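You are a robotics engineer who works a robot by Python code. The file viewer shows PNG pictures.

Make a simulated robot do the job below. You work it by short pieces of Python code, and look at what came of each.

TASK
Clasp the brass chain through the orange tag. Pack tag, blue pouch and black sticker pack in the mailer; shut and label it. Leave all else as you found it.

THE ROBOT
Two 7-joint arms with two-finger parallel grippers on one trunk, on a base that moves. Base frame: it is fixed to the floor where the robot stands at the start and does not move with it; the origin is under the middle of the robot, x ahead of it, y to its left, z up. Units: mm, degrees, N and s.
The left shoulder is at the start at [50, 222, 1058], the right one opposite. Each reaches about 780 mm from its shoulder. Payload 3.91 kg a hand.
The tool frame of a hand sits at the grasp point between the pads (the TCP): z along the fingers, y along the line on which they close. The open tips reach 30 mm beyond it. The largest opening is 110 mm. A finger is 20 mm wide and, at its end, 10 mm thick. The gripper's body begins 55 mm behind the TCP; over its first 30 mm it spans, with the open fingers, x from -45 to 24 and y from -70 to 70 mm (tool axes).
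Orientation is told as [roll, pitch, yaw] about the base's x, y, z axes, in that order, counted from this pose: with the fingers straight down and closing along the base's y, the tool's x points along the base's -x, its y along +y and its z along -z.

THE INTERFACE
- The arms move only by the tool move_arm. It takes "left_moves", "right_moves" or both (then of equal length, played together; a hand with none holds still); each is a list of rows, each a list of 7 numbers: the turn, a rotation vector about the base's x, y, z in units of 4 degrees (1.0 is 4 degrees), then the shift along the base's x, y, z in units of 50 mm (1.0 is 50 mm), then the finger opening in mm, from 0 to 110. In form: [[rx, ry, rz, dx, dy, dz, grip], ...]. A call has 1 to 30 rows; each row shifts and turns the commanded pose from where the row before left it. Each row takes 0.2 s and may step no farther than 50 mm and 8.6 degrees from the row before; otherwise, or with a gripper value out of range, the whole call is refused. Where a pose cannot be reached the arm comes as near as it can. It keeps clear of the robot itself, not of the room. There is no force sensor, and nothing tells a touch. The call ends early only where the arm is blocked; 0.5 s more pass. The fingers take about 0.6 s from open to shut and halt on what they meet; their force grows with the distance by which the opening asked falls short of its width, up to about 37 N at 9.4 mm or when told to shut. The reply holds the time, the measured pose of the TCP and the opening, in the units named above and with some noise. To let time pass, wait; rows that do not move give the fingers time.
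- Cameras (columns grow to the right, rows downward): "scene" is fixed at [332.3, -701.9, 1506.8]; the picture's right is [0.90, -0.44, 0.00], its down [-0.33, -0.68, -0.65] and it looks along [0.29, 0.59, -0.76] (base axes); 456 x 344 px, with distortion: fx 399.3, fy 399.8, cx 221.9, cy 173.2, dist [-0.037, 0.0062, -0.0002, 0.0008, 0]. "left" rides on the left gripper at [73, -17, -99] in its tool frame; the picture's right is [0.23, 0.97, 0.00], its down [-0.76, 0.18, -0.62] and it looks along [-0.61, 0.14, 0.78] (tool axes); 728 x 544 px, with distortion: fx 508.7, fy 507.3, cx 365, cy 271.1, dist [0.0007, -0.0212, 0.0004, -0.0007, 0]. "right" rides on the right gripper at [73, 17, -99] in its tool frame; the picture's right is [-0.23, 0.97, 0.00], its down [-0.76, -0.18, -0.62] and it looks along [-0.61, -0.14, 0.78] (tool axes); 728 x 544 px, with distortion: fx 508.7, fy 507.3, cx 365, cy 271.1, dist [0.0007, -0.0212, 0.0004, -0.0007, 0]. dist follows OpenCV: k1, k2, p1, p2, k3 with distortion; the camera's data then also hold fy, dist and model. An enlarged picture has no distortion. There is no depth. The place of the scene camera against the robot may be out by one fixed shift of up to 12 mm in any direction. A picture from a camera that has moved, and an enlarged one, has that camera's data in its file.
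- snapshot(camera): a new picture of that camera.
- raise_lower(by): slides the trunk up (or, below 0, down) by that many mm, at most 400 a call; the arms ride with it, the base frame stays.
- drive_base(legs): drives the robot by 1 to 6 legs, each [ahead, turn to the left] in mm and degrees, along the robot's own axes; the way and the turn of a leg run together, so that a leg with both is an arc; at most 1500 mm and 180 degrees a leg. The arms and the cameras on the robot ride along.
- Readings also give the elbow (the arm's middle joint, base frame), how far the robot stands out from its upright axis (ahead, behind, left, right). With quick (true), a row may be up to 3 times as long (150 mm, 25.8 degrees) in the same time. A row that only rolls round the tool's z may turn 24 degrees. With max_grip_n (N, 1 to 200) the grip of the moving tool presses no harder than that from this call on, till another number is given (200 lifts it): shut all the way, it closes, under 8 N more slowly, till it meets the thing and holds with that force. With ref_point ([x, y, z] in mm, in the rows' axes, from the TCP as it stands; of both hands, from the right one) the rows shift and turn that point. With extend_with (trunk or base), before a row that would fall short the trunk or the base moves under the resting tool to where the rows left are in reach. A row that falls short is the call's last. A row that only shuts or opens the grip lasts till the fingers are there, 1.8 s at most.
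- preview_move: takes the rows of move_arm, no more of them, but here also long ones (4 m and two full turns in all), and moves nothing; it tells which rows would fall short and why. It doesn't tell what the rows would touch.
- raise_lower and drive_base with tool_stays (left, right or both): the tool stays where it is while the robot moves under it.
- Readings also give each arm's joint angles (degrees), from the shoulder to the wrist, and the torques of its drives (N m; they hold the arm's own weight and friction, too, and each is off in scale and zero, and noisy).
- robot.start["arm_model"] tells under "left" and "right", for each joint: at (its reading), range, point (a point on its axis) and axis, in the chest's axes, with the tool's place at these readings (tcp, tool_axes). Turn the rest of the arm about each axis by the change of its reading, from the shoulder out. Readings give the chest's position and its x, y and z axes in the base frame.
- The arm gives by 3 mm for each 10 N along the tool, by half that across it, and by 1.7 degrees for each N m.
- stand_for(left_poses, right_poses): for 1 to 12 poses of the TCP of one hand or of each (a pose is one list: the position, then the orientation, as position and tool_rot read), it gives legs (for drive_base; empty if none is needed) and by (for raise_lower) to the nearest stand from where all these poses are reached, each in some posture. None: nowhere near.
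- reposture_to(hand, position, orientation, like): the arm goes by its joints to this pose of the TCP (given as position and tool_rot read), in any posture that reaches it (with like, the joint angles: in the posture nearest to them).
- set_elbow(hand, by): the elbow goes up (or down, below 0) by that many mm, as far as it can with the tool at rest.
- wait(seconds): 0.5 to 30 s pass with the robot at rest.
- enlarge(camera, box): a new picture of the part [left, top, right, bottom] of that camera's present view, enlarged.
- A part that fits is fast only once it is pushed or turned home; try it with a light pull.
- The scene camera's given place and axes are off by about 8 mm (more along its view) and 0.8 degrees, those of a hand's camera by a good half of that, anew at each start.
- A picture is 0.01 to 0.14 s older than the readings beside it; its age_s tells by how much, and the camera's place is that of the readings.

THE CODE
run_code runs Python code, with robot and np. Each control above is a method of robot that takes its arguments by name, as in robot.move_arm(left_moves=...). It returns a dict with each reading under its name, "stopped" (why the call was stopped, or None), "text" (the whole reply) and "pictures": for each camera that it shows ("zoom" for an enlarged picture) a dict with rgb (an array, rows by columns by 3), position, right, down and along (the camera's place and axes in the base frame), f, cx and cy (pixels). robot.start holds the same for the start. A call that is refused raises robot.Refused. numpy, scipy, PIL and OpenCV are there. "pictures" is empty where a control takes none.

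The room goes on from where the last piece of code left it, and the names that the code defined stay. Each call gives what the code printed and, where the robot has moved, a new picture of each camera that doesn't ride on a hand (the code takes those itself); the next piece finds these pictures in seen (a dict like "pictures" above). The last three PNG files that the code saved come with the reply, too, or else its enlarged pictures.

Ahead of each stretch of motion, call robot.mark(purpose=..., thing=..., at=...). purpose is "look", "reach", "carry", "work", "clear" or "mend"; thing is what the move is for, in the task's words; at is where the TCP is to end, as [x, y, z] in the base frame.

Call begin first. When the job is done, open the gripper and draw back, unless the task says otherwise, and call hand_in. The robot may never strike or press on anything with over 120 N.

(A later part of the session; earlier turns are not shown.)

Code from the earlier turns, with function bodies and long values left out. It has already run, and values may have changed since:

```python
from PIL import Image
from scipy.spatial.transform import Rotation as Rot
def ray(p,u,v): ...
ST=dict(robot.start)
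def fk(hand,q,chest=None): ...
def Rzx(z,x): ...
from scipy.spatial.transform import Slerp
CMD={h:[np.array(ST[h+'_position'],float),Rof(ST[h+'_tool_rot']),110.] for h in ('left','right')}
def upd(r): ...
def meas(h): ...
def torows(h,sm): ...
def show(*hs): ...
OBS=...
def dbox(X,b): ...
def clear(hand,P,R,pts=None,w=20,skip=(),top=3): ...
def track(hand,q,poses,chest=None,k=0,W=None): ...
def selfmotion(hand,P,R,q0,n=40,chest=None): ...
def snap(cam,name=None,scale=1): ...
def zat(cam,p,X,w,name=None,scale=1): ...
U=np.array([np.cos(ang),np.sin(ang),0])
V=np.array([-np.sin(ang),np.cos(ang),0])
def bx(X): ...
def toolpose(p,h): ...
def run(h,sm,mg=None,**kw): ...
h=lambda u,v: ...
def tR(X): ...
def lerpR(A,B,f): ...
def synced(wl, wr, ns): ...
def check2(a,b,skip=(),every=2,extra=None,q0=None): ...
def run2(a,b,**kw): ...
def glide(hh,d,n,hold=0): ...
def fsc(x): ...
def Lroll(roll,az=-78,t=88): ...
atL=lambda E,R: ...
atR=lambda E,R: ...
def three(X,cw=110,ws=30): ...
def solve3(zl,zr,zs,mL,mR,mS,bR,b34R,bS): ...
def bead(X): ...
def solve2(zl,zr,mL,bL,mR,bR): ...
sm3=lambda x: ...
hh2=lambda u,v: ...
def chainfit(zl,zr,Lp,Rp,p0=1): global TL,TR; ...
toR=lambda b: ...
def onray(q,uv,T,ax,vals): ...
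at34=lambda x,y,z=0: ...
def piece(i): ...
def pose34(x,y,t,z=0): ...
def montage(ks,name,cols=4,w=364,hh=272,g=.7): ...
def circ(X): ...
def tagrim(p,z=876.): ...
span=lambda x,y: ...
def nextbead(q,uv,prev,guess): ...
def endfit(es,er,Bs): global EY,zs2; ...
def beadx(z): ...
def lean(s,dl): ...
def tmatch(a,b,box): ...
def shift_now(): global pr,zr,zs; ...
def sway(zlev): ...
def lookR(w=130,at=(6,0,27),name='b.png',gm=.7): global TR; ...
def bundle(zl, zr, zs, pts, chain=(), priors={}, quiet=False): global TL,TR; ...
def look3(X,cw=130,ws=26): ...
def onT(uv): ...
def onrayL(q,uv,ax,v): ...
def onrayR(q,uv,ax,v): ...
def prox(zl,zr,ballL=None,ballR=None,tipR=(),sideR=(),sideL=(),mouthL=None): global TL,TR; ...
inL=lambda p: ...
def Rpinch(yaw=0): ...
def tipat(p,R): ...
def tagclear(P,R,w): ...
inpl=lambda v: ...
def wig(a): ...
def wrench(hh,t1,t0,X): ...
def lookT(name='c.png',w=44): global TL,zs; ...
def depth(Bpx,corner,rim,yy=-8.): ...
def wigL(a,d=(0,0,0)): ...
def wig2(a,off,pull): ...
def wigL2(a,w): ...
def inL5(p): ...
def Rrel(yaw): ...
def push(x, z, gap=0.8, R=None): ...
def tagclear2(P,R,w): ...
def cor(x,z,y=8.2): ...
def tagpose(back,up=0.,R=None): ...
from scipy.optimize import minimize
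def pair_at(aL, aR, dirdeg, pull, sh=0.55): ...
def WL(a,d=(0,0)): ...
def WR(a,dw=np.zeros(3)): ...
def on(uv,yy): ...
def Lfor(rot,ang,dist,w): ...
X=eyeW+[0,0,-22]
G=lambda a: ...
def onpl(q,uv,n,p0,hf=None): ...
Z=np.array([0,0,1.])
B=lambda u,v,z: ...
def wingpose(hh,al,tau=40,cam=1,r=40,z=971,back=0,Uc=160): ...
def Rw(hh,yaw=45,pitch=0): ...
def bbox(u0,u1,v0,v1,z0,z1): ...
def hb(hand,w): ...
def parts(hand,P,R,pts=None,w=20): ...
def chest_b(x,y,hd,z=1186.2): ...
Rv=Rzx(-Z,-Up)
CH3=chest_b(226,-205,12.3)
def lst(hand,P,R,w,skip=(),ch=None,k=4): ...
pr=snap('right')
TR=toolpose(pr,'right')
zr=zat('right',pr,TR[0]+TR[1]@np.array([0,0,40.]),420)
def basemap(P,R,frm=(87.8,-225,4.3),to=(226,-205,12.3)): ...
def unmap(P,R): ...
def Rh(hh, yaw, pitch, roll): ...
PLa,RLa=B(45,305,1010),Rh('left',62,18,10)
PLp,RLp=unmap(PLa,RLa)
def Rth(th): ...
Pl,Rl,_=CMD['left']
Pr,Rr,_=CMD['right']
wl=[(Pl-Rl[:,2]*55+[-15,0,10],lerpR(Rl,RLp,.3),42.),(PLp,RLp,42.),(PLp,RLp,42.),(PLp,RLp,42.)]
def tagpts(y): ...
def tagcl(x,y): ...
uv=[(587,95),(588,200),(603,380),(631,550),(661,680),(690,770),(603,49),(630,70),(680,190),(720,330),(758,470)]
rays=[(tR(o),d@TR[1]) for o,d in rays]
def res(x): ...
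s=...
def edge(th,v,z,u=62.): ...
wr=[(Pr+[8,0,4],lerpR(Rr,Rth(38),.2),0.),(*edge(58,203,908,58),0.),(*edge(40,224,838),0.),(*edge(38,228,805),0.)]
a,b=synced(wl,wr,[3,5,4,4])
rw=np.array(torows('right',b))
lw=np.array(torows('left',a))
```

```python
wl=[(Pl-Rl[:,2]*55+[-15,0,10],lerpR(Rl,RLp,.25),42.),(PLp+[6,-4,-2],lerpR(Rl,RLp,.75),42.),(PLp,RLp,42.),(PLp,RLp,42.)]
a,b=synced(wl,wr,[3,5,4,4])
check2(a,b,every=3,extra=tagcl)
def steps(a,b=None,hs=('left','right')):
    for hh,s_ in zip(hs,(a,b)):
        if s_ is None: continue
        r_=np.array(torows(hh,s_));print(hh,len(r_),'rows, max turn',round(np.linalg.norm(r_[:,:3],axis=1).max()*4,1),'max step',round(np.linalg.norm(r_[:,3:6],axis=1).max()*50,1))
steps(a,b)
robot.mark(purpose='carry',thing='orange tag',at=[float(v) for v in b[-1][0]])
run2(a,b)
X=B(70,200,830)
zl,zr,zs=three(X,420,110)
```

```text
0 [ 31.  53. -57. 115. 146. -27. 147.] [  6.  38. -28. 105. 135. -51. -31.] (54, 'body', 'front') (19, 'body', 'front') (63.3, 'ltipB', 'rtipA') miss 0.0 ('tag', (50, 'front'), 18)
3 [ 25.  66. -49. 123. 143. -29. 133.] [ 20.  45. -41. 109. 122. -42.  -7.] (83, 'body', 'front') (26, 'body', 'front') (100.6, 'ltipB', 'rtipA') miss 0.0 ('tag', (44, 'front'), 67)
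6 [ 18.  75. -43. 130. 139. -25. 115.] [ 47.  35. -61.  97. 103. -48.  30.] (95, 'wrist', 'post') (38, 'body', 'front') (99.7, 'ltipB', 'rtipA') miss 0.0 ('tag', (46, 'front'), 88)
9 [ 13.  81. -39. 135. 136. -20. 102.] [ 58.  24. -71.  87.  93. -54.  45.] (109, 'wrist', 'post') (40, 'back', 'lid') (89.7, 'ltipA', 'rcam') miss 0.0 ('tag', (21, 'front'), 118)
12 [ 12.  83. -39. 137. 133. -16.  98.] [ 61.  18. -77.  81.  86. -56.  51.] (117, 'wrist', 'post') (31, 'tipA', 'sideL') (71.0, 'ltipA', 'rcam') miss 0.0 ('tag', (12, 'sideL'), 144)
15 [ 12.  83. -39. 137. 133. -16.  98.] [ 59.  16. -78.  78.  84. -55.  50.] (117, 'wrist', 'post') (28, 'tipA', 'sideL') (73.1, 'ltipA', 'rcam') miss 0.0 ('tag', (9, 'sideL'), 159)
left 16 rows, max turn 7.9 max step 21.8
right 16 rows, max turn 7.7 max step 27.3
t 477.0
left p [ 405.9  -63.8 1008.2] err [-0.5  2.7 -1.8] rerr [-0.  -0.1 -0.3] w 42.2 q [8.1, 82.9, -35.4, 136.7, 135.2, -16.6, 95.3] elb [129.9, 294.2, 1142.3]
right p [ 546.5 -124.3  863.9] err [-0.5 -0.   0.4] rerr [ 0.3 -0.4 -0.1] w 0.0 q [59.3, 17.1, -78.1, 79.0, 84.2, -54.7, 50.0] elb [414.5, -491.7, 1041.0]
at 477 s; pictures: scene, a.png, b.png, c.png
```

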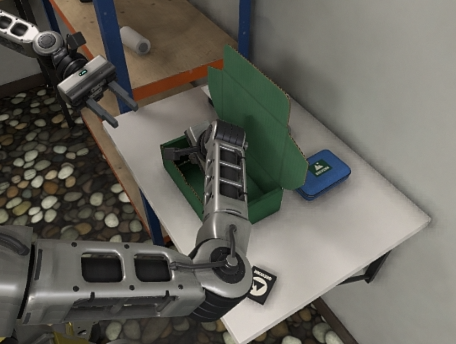

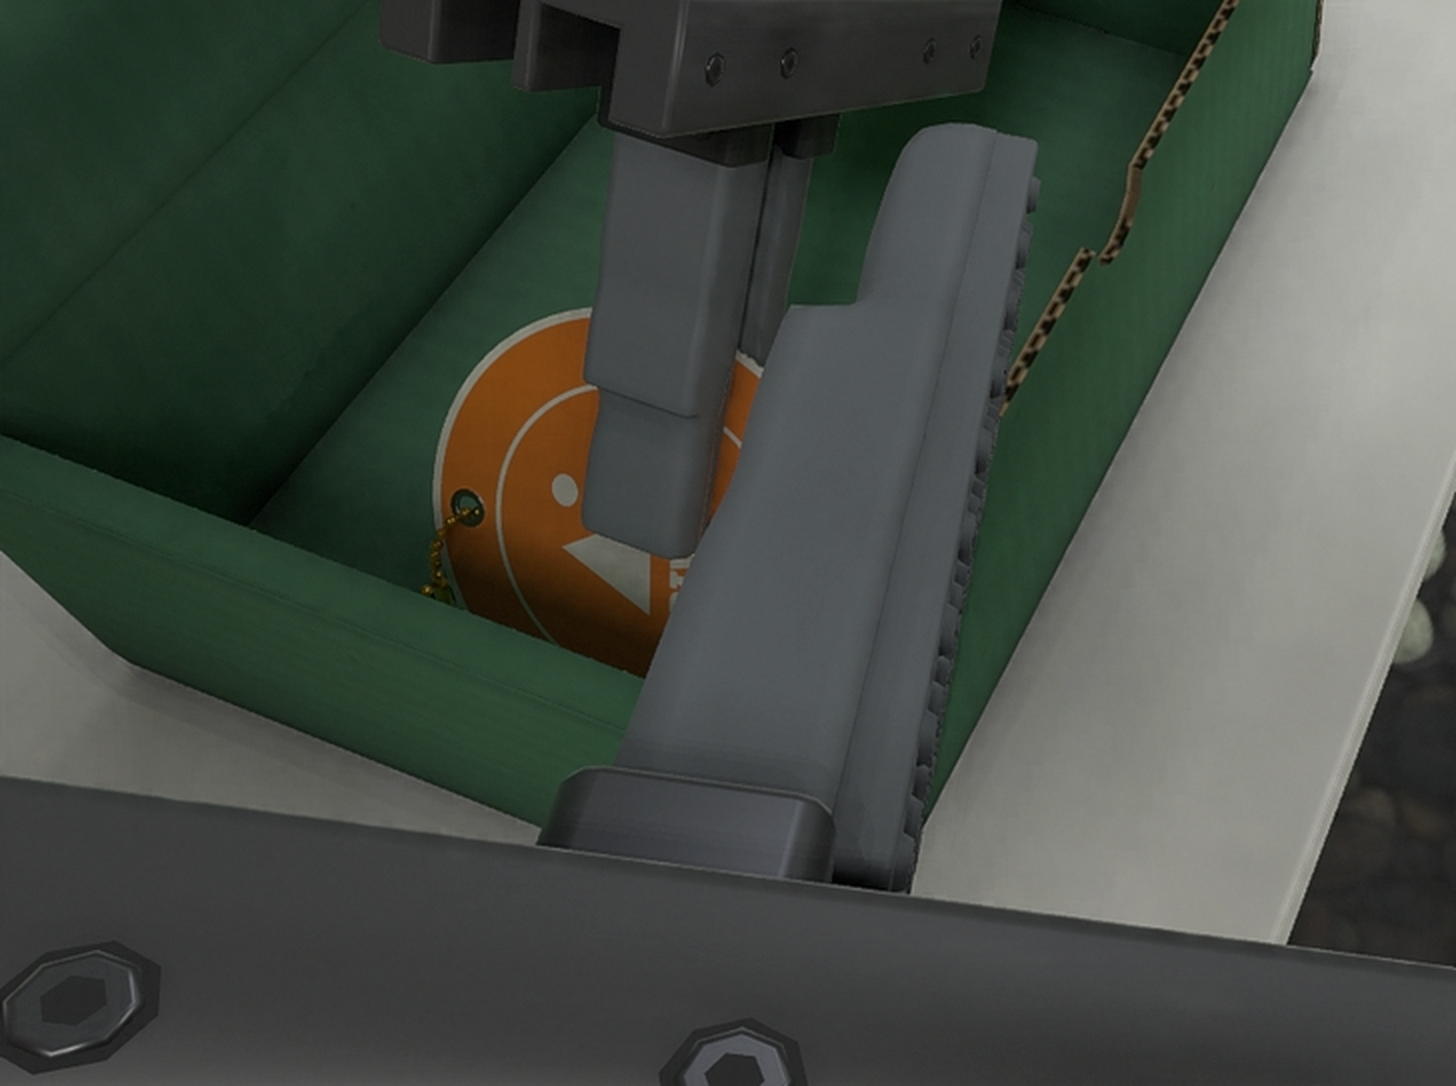

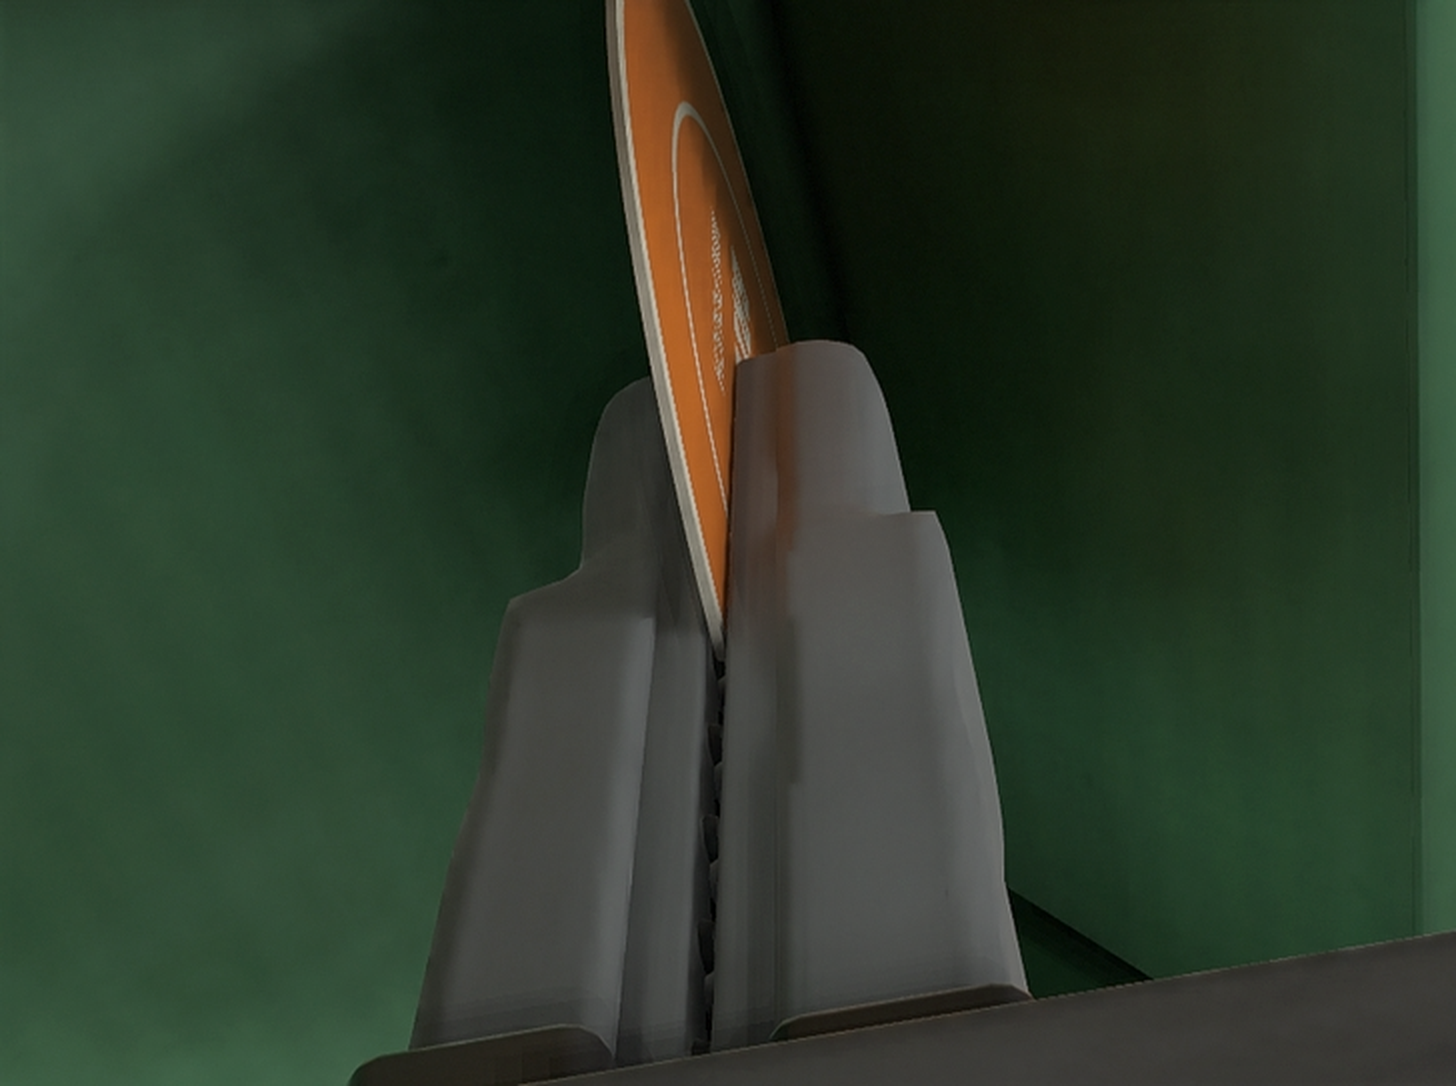

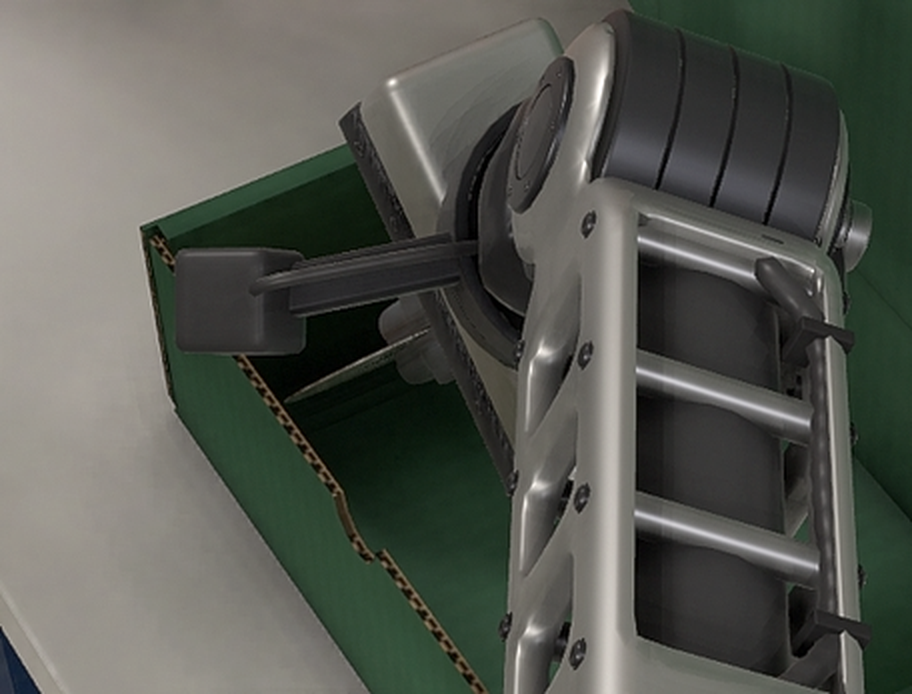

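```python
def tipP(th,v,z,u=62.):
    R=Rth(th);return B(u,v,z)-R@np.array([-2,0,30.]),R
P0,R0,_=CMD['right']
w=[(P0,R0,20.),(*tipP(34,178,826),32.),(*tipP(26,146,820.5),32.)]
def seg(h,w,ns):
    P=[CMD[h][0]]+[x[0] for x in w];R=[CMD[h][1]]+[x[1] for x in w];G=[CMD[h][2]]+[x[2] for x in w]
    s=np.r_[0,np.cumsum(ns)].astype(float);N=int(s[-1]);sl=Slerp(s,Rot.from_matrix(np.array(R)));P=np.array(P,float)
    wgt=np.ones(N)
    if N>3: wgt[0]=.55;wgt[-1]=.45
    t=np.clip(np.cumsum(wgt)/wgt.sum()*N,0,N);pos=lambda x: np.array([np.interp(x,s,P[:,k]) for k in range(3)]);o=[];g=G[0]
    for x in t:
        d=min(.8,x,N-x);gg=float(np.interp(x,s,G));tgt=G[min(int(np.ceil(x-1e-9)),N) and int(np.searchsorted(s,x-1e-9))]
        if abs(gg-g)>=4 and abs(tgt-gg)>=4: g=round(gg,1)
        elif abs(tgt-gg)<4: g=tgt
        o.append(((pos(x-d)+2*pos(x)+pos(x+d))/4,sl(x).as_matrix(),g))
    return o
sm=seg('right',w,[2,4,4])
qs=track('right',np.array(ST['right_joint angles']),sm)
for (P,R,g),q in zip(sm,qs):
    lo=bx(P+R@np.array([0,-g/2,30]))[1:];up=bx(P+R@np.array([0,g/2,30]))[1:];zt=np.array([R[:,2]@V,R[2,2]]);b0=np.array([228,803.])
    ss=np.linspace(-20,70,901);pts=lo[None]-np.outer(ss,zt);i=np.abs(np.linalg.norm(pts-b0,axis=1)-88).argmin();top=pts[i];d=(top-b0)/88
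    print(round(g),'top on pad at',ss[i].round(),'lean',np.degrees(np.arctan2(-d[0],d[1])).round(),'upper tip above tag',((up-b0)@np.array([d[1],-d[0]])).round(1),'low z',min(X[:,2].min() for n,(X,r) in parts('right',P,R,None,g).items()).round(1),q.round(),clear('right',P,R,fk('right',q)[2],g,('table',),1))
steps(sm,None,('right',))
```

```text
6 top on pad at 42.0 lean 39.0 upper tip above tag 5.2 low z 830.6 [ 59.  16. -78.  78.  84. -55.  50.] [(25, 'tipA', 'sideL')]
20 top on pad at 42.0 lean 44.0 upper tip above tag 15.4 low z 826.0 [ 59.  17. -78.  78.  84. -55.  50.] [(21, 'tipA', 'sideL')]
20 top on pad at 40.0 lean 47.0 upper tip above tag 12.9 low z 823.7 [ 60.  17. -78.  78.  84. -55.  50.] [(24, 'tipA', 'sideL')]
26 top on pad at 37.0 lean 53.0 upper tip above tag 13.6 low z 818.5 [ 60.  17. -79.  78.  84. -56.  50.] [(28, 'tipA', 'sideL')]
32 top on pad at 32.0 lean 60.0 upper tip above tag 15.1 low z 813.2 [ 60.  18. -79.  79.  83. -56.  50.] [(32, 'house', 'front')]
32 top on pad at 27.0 lean 65.0 upper tip above tag 13.1 low z 810.6 [ 60.  18. -80.  79.  83. -57.  51.] [(31, 'house', 'front')]
32 top on pad at 18.0 lean 71.0 upper tip above tag 13.0 low z 809.6 [ 61.  19. -81.  79.  82. -58.  52.] [(33, 'body', 'front')]
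32 top on pad at 6.0 lean 79.0 upper tip above tag 15.9 low z 809.0 [ 62.  19. -81.  80.  81. -60.  53.] [(33, 'body', 'front')]
32 top on pad at -9.0 lean 88.0 upper tip above tag 23.6 low z 808.4 [ 63.  20. -82.  80.  81. -61.  54.] [(31, 'body', 'sideR')]
32 top on pad at -20.0 lean 95.0 upper tip above tag 30.0 low z 808.2 [ 63.  20. -83.  80.  80. -62.  54.] [(30, 'body', 'sideR')]
right 10 rows, max turn 2.2 max step 7.9
at 477 s; pictures: none, as the robot has not moved
```

```python
robot.mark(purpose='clear',thing='orange tag',at=[float(v) for v in sm[-1][0]])
run('right',sm)
X=B(75,185,810)
pr=snap('right');pl=snap('left')
zl=zat('left',pl,X,380)
G=lambda a:np.uint8(255*(np.asarray(a)/255.)**.7)
Image.fromarray(G(zl['rgb'])).resize((1456,1088),Image.LANCZOS).save('a.png');Image.fromarray(G(pr['rgb'])).resize((1456,1088),Image.LANCZOS).save('b.png')
```

```text
t 479.9
right p [ 551.5 -173.7  848.3] err [-0.6 -0.3  0.8] rerr [ 0.3  0.1 -0.1] w 32.0 q [63.3, 20.2, -83.0, 80.7, 80.9, -61.5, 54.2] elb [420.3, -511.5, 1060.6]
at 480 s; pictures: scene, a.png, b.png
```

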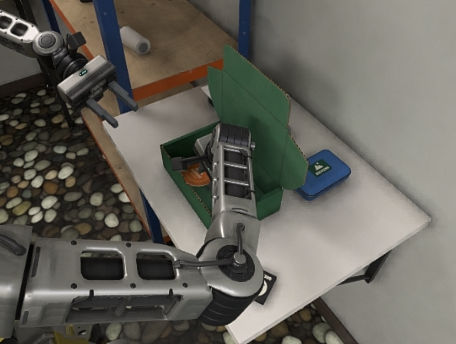

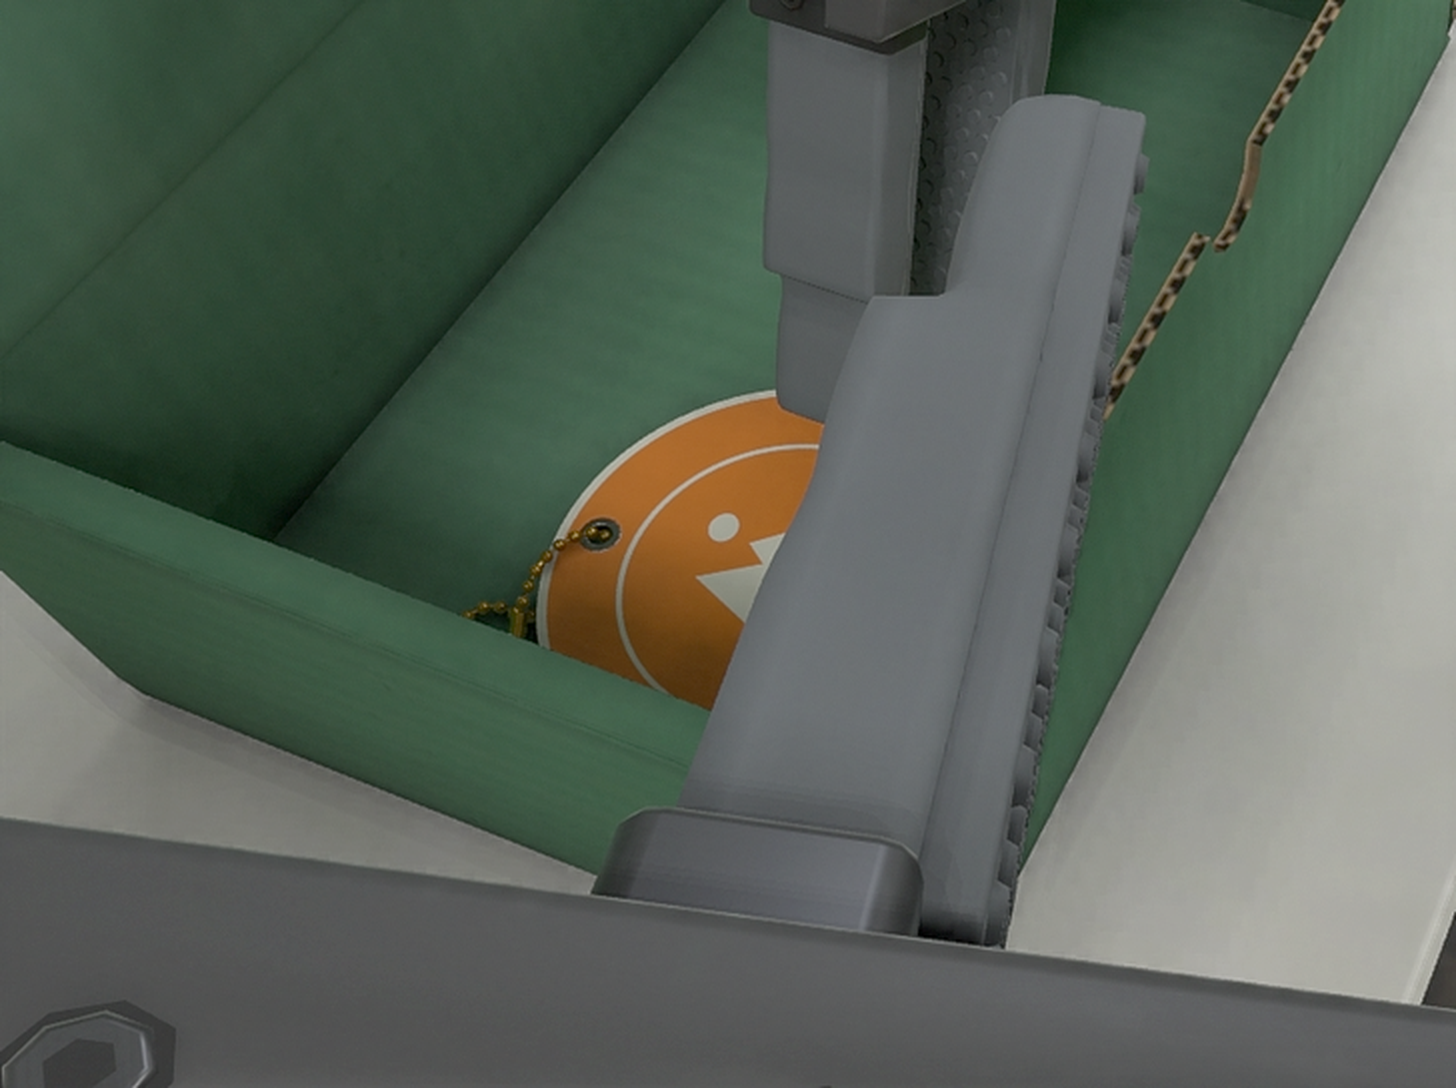

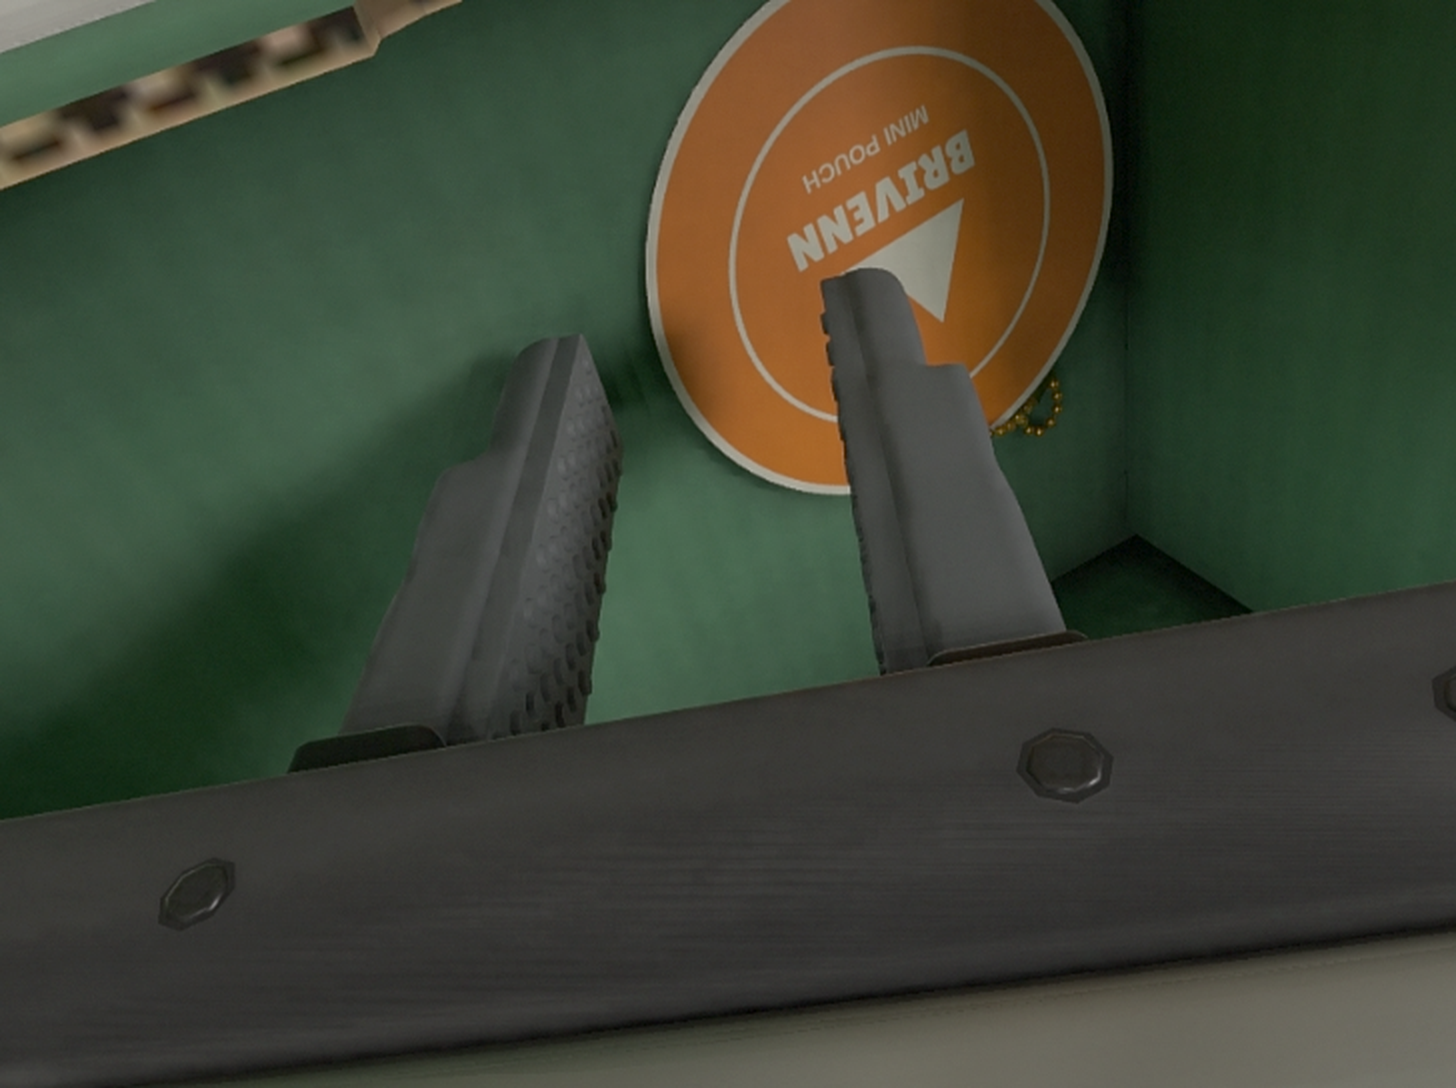

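```python
Ppre,Rpre=B(200,-165,935),Rv
Pout,Rout=unmap(Ppre,Rpre);print(bx(Pout))
P0,R0,_=CMD['right']
w=[(P0+[0,-18,75],lerpR(R0,Rout,.25),40.),(B(50,20,950),lerpR(R0,Rout,.65),80.),(Pout,Rout,110.)]
sm=seg('right',w,[3,3,6]);steps(sm,None,('right',))
def chk(hh,sm,q0=None,ch=None,skip=(),every=1,top=2):
    qs=track(hh,np.array(ST[hh+'_joint angles']) if q0 is None else q0,sm,ch)
    for i,((P,R,g),q) in enumerate(zip(sm,qs)):
        if i%every and i<len(sm)-1: continue
        f=fk(hh,q,ch);print(i,bx(P).round(),q.round(),f[2][3].round(),clear(hh,P,R,f[2],g,skip,top),'' if np.linalg.norm(f[0]-P)<1.5 else 'MISS %.0f'%np.linalg.norm(f[0]-P))
    return qs[-1]
qe=chk('right',sm)
def line(ws,n=4):
    o=[]
    for A,Bb in zip(ws[:-1],ws[1:]):
        for t in np.linspace(0,1,n+1)[1:]: o.append((A[0]+(Bb[0]-A[0])*t,lerpR(A[1],Bb[1],t),A[2]+(Bb[2]-A[2])*t))
    return o
s2=line([(Ppre,Rpre,110),(B(283,-90,905),Rv,110),(B(281,21,890),Rv,110),(B(281,21,838),Rv,110)],3)
print('after drive');chk('right',s2,qe,CH3,('pouch','table'))
print('elbow up')
for q in selfmotion('right',Pout,Rout,qe)[::3]:
    qq=track('right',q,s2,CH3)
    print(q.round(),fk('right',q)[2][3].round(),'->',qq[-1].round(),min([c for c in clear('right',x[0],x[1],fk('right',q_,CH3)[2],110,('pouch','table'),30) if c[1] in('fore','elbow')][0] for x,q_ in zip(s2,qq)))
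```

```text
[  14.2 -232.8  935. ]
right 12 rows, max turn 3.8 max step 46.5
0 [ 60. 129. 862.] [ 65.  20. -83.  82.  81. -64.  56.] [ 426. -509. 1068.] [(23, 'tipB', 'table'), (33, 'body', 'front')] 
1 [ 59. 123. 890.] [ 69.  21. -83.  85.  81. -68.  60.] [ 431. -514. 1084.] [(39, 'back', 'lid'), (45, 'back', 'flap')] 
2 [ 58. 113. 915.] [ 72.  23. -82.  88.  82. -72.  62.] [ 435. -519. 1100.] [(40, 'back', 'flap'), (40, 'back', 'lid')] 
3 [ 56.  87. 930.] [ 74.  26. -82.  91.  83. -76.  64.] [ 434. -534. 1113.] [(42, 'back', 'flap'), (42, 'back', 'lid')] 
4 [ 53.  53. 940.] [ 76.  30. -83.  94.  84. -80.  64.] [ 429. -555. 1124.] [(27, 'tipB', 'sideR'), (42, 'finB', 'sideR')] 
5 [ 49.  16. 948.] [ 78.  34. -83.  97.  84. -83.  63.] [ 421. -576. 1133.] [(40, 'tipB', 'sideR'), (48, 'back', 'flap')] 
6 [ 43. -28. 947.] [ 78.  41. -83. 100.  84. -84.  60.] [ 405. -607. 1137.] [(49, 'tipA', 'sideR'), (53, 'back', 'wingR')] 
7 [ 37. -74. 944.] [ 77.  48. -83. 102.  84. -84.  56.] [ 384. -636. 1141.] [(47, 'tipA', 'sideR'), (55, 'tipA', 'front')] 
8 [  30. -120.  942.] [ 77.  55. -84. 104.  84. -85.  51.] [ 361. -660. 1146.] [(69, 'tipA', 'sideR'), (74, 'tipA', 'front')] 
9 [  24. -166.  939.] [ 77.  60. -84. 104.  84. -85.  46.] [ 338. -680. 1150.] [(98, 'tipA', 'pack'), (106, 'tipA', 'sideR')] 
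10 [  17. -212.  936.] [ 76.  66. -84. 102.  84. -84.  40.] [ 316. -696. 1155.] [(93, 'tipA', 'pack'), (107, 'tipA', 'table')] 
11 [  14. -233.  935.] [ 76.  68. -84. 102.  84. -84.  37.] [ 306. -702. 1157.] [(92, 'tipA', 'pack'), (105, 'tipA', 'table')] 
after drive
0 [ 228. -140.  925.] [ 76.  60. -85.  95.  83. -84.  38.] [ 536. -622. 1149.] [(40, 'body', 'wingR'), (48, 'house', 'wingR')] 
1 [ 255. -115.  915.] [ 76.  53. -85.  87.  82. -83.  37.] [ 560. -593. 1141.] [(27, 'cam', 'wingR'), (58, 'house', 'wingR')] 
2 [283. -90. 905.] [ 76.  45. -85.  78.  82. -83.  36.] [ 581. -560. 1134.] [(15, 'cam', 'wingR'), (38, 'cam', 'wingR2')] 
3 [282. -53. 900.] [ 76.  41. -86.  78.  81. -83.  40.] [ 591. -539. 1129.] [(14, 'cam', 'wingR'), (14, 'cam', 'wingR2')] 
4 [282. -16. 895.] [ 76.  36. -86.  76.  80. -83.  44.] [ 601. -515. 1125.] [(14, 'cam', 'flap'), (14, 'cam', 'lid')] 
5 [281.  21. 890.] [ 75.  30. -87.  74.  79. -83.  47.] [ 608. -488. 1120.] [(13, 'cam', 'lid'), (16, 'cam', 'flap')] 
6 [281.  21. 873.] [ 74.  30. -87.  72.  78. -81.  47.] [ 607. -485. 1113.] [(13, 'cam', 'lid'), (16, 'cam', 'wingR')] 
7 [281.  21. 855.] [ 72.  29. -88.  71.  77. -79.  46.] [ 606. -482. 1105.] [(13, 'cam', 'lid'), (16, 'cam', 'wingR')] 
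8 [281.  21. 838.] [ 71.  28. -88.  69.  77. -77.  45.] [ 604. -478. 1097.] [(13, 'cam', 'lid'), (16, 'cam', 'wingR')] 
elbow up
[ 121.   59. -143.  102.  101.  -62.   36.] [ 327. -681. 1256.] -> [  94.   20. -132.   69.  111.  -54.   43.] (31, 'fore', 'flap')
[ 106.   65. -121.  102.   93.  -72.   37.] [ 317. -696. 1214.] -> [  87.   25. -118.   69.   98.  -62.   46.] (35, 'fore', 'flap')
[ 88.  68. -99. 102.  87. -79.  37.] [ 310. -702. 1179.] -> [  78.   28. -101.   69.   85.  -71.   46.] (27, 'fore', 'wingR2')
[ 70.  68. -77. 102.  82. -86.  37.] [ 305. -702. 1146.] -> [ 67.  28. -82.  69.  72. -80.  44.] (13, 'fore', 'wingR')
[ 53.  64. -55. 102.  75. -94.  35.] [ 300. -696. 1110.] -> [ 58.  25. -65.  69.  60. -88.  41.] (-5, 'fore', 'wingR')
[  39.   57.  -34.  102.   67. -104.   32.] [ 297. -678. 1064.] -> [ 51.  21. -50.  69.  48. -95.  36.] (-22, 'fore', 'wingR')
at 480 s; pictures: none, as the robot has not moved
```

```python
Ppre=B(195,-160,935);Pout,Rout=unmap(Ppre,Rv)
w=[(P0+[0,-18,75],lerpR(R0,Rout,.25),32.),(B(50,20,950),lerpR(R0,Rout,.65),70.),(Pout,Rout,110.)]
sm=seg('right',w,[3,3,6]);steps(sm,None,('right',))
qL=np.array(ST['left_joint angles'])
for t in(0,.5,1):
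    ch=chest_b(88+138*t,-225+20*t*(.65+.35*t),4.3+8*t);f=fk('left',qL,ch);print(bx(f[0]).round(),f[2][3].round(),clear('left',f[0],f[1],f[2],42,(),3))
robot.mark(purpose='reach',thing='blue pouch',at=[float(v) for v in Pout])
run('right',sm)
ps=snap('scene');zs=zat('scene',ps,B(80,185,803),70)
Image.fromarray(np.uint8(255*(zs['rgb']/255.)**.7)).resize((1368,1032),Image.LANCZOS).save('c.png')
pr=snap('right');Image.fromarray(G(pr['rgb'])).resize((1456,1088),Image.LANCZOS).save('b.png')
```

```text
right 12 rows, max turn 3.8 max step 45.6
[ -75.  257. 1009.] [ 127.  294. 1140.] [(115, 'wrist', 'post'), (119, 'fore', 'post'), (125, 'tipB', 'front')]
[ -15.  280. 1009.] [ 160.  303. 1140.] [(66, 'wrist', 'post'), (70, 'fore', 'post'), (89, 'wrist', 'rack')]
[  44.  307. 1009.] [ 192.  314. 1140.] [(18, 'wrist', 'post'), (22, 'fore', 'post'), (38, 'wrist', 'rack')]
t 482.7
right p [ 538.2 -539.4  937.2] err [-1.1 -2.7  2.2] rerr [ 0.3 -0.2  0.4] w 110.1 q [73.7, 68.9, -81.3, 103.5, 82.8, -84.7, 37.4] elb [300.9, -706.9, 1152.0]
at 483 s; pictures: scene, c.png, b.png
```

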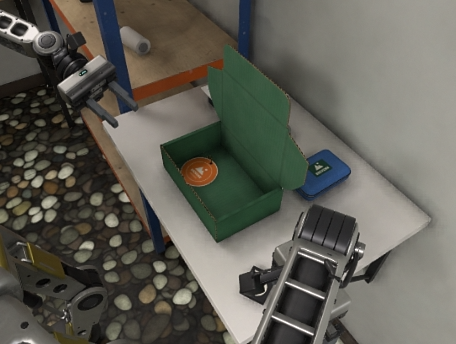

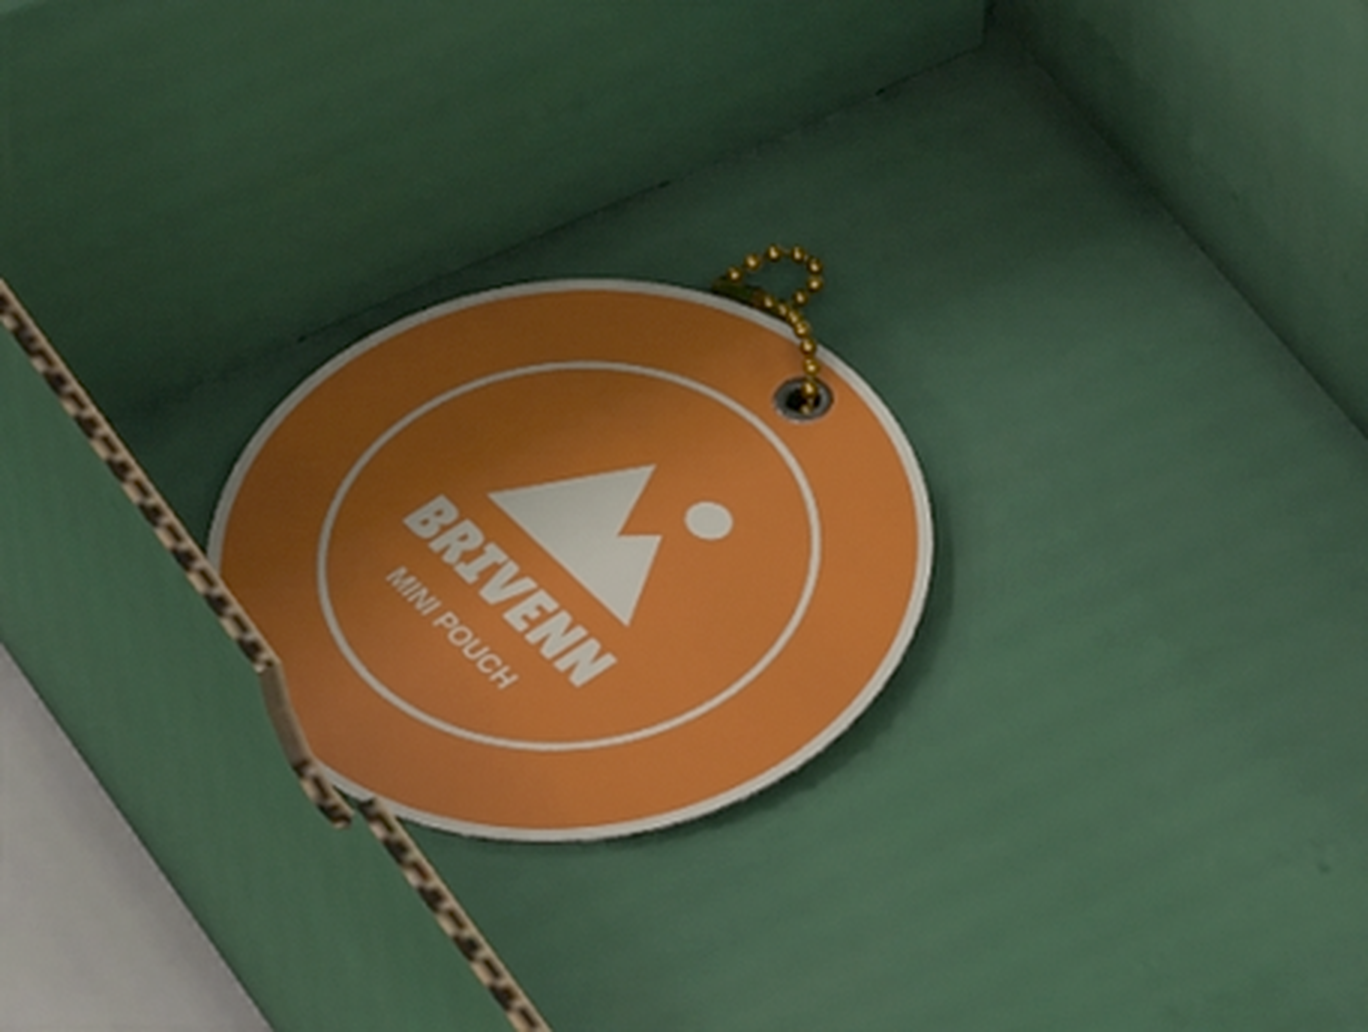

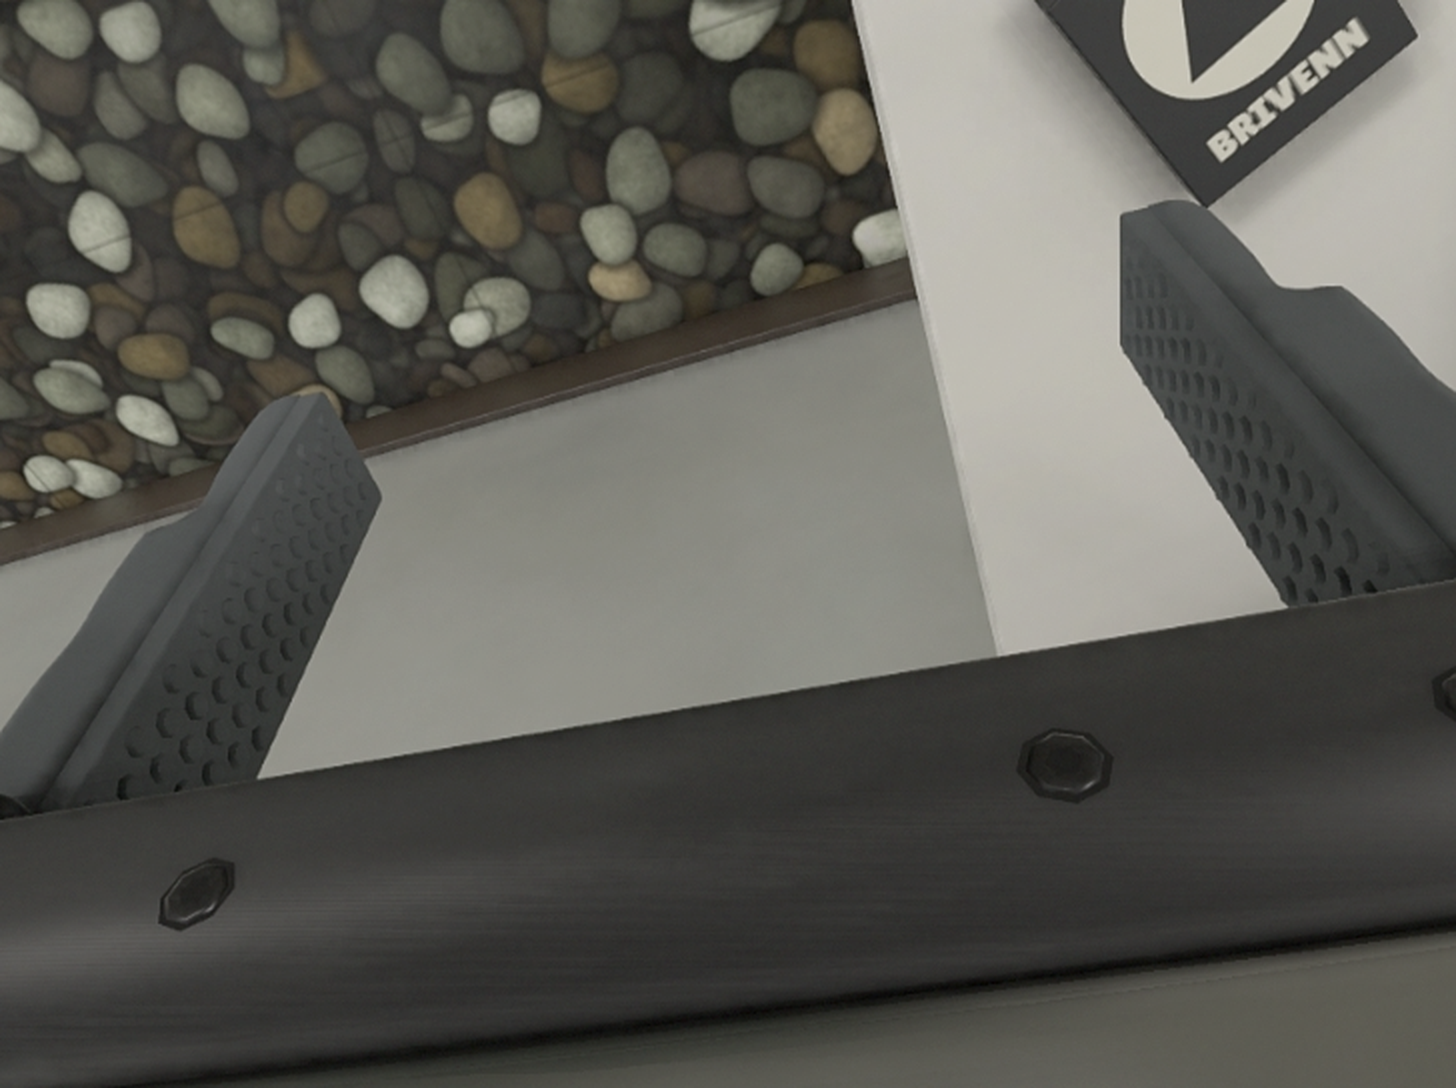

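```python
pr_pack=pr
def arc(d,t,b0=None):
    x,y,hd=ST['robot x, y, heading'] if b0 is None else b0
    m=np.radians(hd+t/2);c=d*np.sinc(np.radians(t)/2/np.pi);return x+c*np.cos(m),y+c*np.sin(m),hd+t
qL=np.array(ST['left_joint angles']);qR=np.array(ST['right_joint angles']);print(ST['robot x, y, heading'],ST['chest position'])
for d,t in[(140,8),(140,5),(145,3),(150,4),(130,8),(155,2)]:
    b_=arc(d,t);ch=chest_b(*b_);f=fk('left',qL,ch);fr=fk('right',qR,ch)
    s2=line([(fr[0],fr[1],110),(B(283,-90,905),Rv,110),(B(281,21,890),Rv,110),(B(281,21,838),Rv,110)],3)
    out=[]
    for q in (qR,selfmotion('right',*fk('right',qR)[:2],qR)[0]):
        pass
    qq=track('right',qR,s2,ch)
    print(d,t,np.round(b_),clear('left',f[0],f[1],f[2],42,(),1),bx(fr[0]).round(),clear('right',fr[0],fr[1],fr[2],110,(),1),qq[-1].round(),min([c for c in clear('right',x[0],x[1],fk('right',q_,ch)[2],110,('pouch','table'),30) if c[1] in('fore','elbow')][0] for x,q_ in zip(s2,qq)))
# where the post really is, from the scene camera
for u in [(380,330),(402,325),(372,205),(330,200)]: print(onpl(dict(ps),u,V,np.array([450,205,0.])).round())
```

```text
[87.8, -225.0, 4.3] [92.6, -226.3, 1186.7]
140 8 [ 226. -205.   12.] [(17, 'wrist', 'post')] [ 193. -164.  936.] [(42, 'body', 'wingR')] [ 69.  28. -86.  69.  75. -78.  45.] (17, 'fore', 'wingR')
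140 5 [ 227. -208.    9.] [(20, 'fore', 'post')] [ 177. -191.  936.] [(66, 'finA', 'wingR')] [ 70.  22. -86.  64.  75. -78.  43.] (14, 'fore', 'wingR')
145 3 [ 232. -210.    7.] [(14, 'fore', 'post')] [ 171. -208.  936.] [(83, 'finA', 'wingR')] [ 70.  19. -87.  63.  75. -79.  43.] (13, 'fore', 'wingR')
150 4 [ 237. -209.    8.] [(11, 'fore', 'post')] [ 182. -200.  936.] [(75, 'finA', 'wingR')] [ 70.  22. -87.  66.  74. -79.  44.] (15, 'fore', 'wingR')
130 8 [ 216. -206.   12.] [(24, 'wrist', 'post')] [ 183. -164.  936.] [(40, 'finA', 'wingR')] [ 70.  26. -86.  65.  75. -78.  43.] (15, 'fore', 'wingR')
155 2 [ 242. -211.    6.] [(6, 'fore', 'post')] [ 175. -217.  936.] [(92, 'body', 'wingR')] [ 70.  19. -87.  65.  74. -79.  44.] (14, 'fore', 'wingR')
[465. 207. 780.]
[487. 209. 777.]
[483. 208. 912.]
[448. 205. 930.]
at 483 s; pictures: none, as the robot has not moved
```

```python
robot.mark(purpose='reach',thing='blue pouch',at=[float(v) for v in B(183,-164,936)])
b0=list(ST['robot x, y, heading'])
r=upd(robot.drive_base(legs=[[130,8]]));print(r['stopped'],ST['robot x, y, heading'],ST['chest position'],ST['t'])
for hh in('left','right'):
    P,R=basemap(CMD[hh][0],CMD[hh][1],b0,ST['robot x, y, heading']);print(hh,meas(hh)[0]-P);CMD[hh][0]=P;CMD[hh][1]=R
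show('left','right')
pr=snap('right');Image.fromarray(G(pr['rgb'])).resize((1456,1088),Image.LANCZOS).save('b.png')
pl=snap('left');Image.fromarray(G(pl['rgb'])).resize((1456,1088),Image.LANCZOS).save('a.png')
```

```text
None [219.2, -208.1, 12.5] [218.8, -206.6, 1187.5] 484.2
left [-5.5  4.3 -0.9]
right [-5.7 -2.5  3.1]
left p [ 506.4   -1.5 1009.1] err [-5.5  4.3 -0.9] rerr [-0.1 -0.1 -0.2] w 42.2 q [8.1, 82.8, -35.5, 136.6, 135.2, -16.6, 95.1] elb [180.7, 313.8, 1139.7]
right p [ 704.8 -454.7  938.1] err [-5.7 -2.5  3.1] rerr [ 0.1 -0.2  0.2] w 110.1 q [73.7, 68.9, -81.3, 103.6, 82.8, -84.8, 37.7] elb [493.4, -651.5, 1155.4]
at 484 s; pictures: scene, b.png, a.png
```

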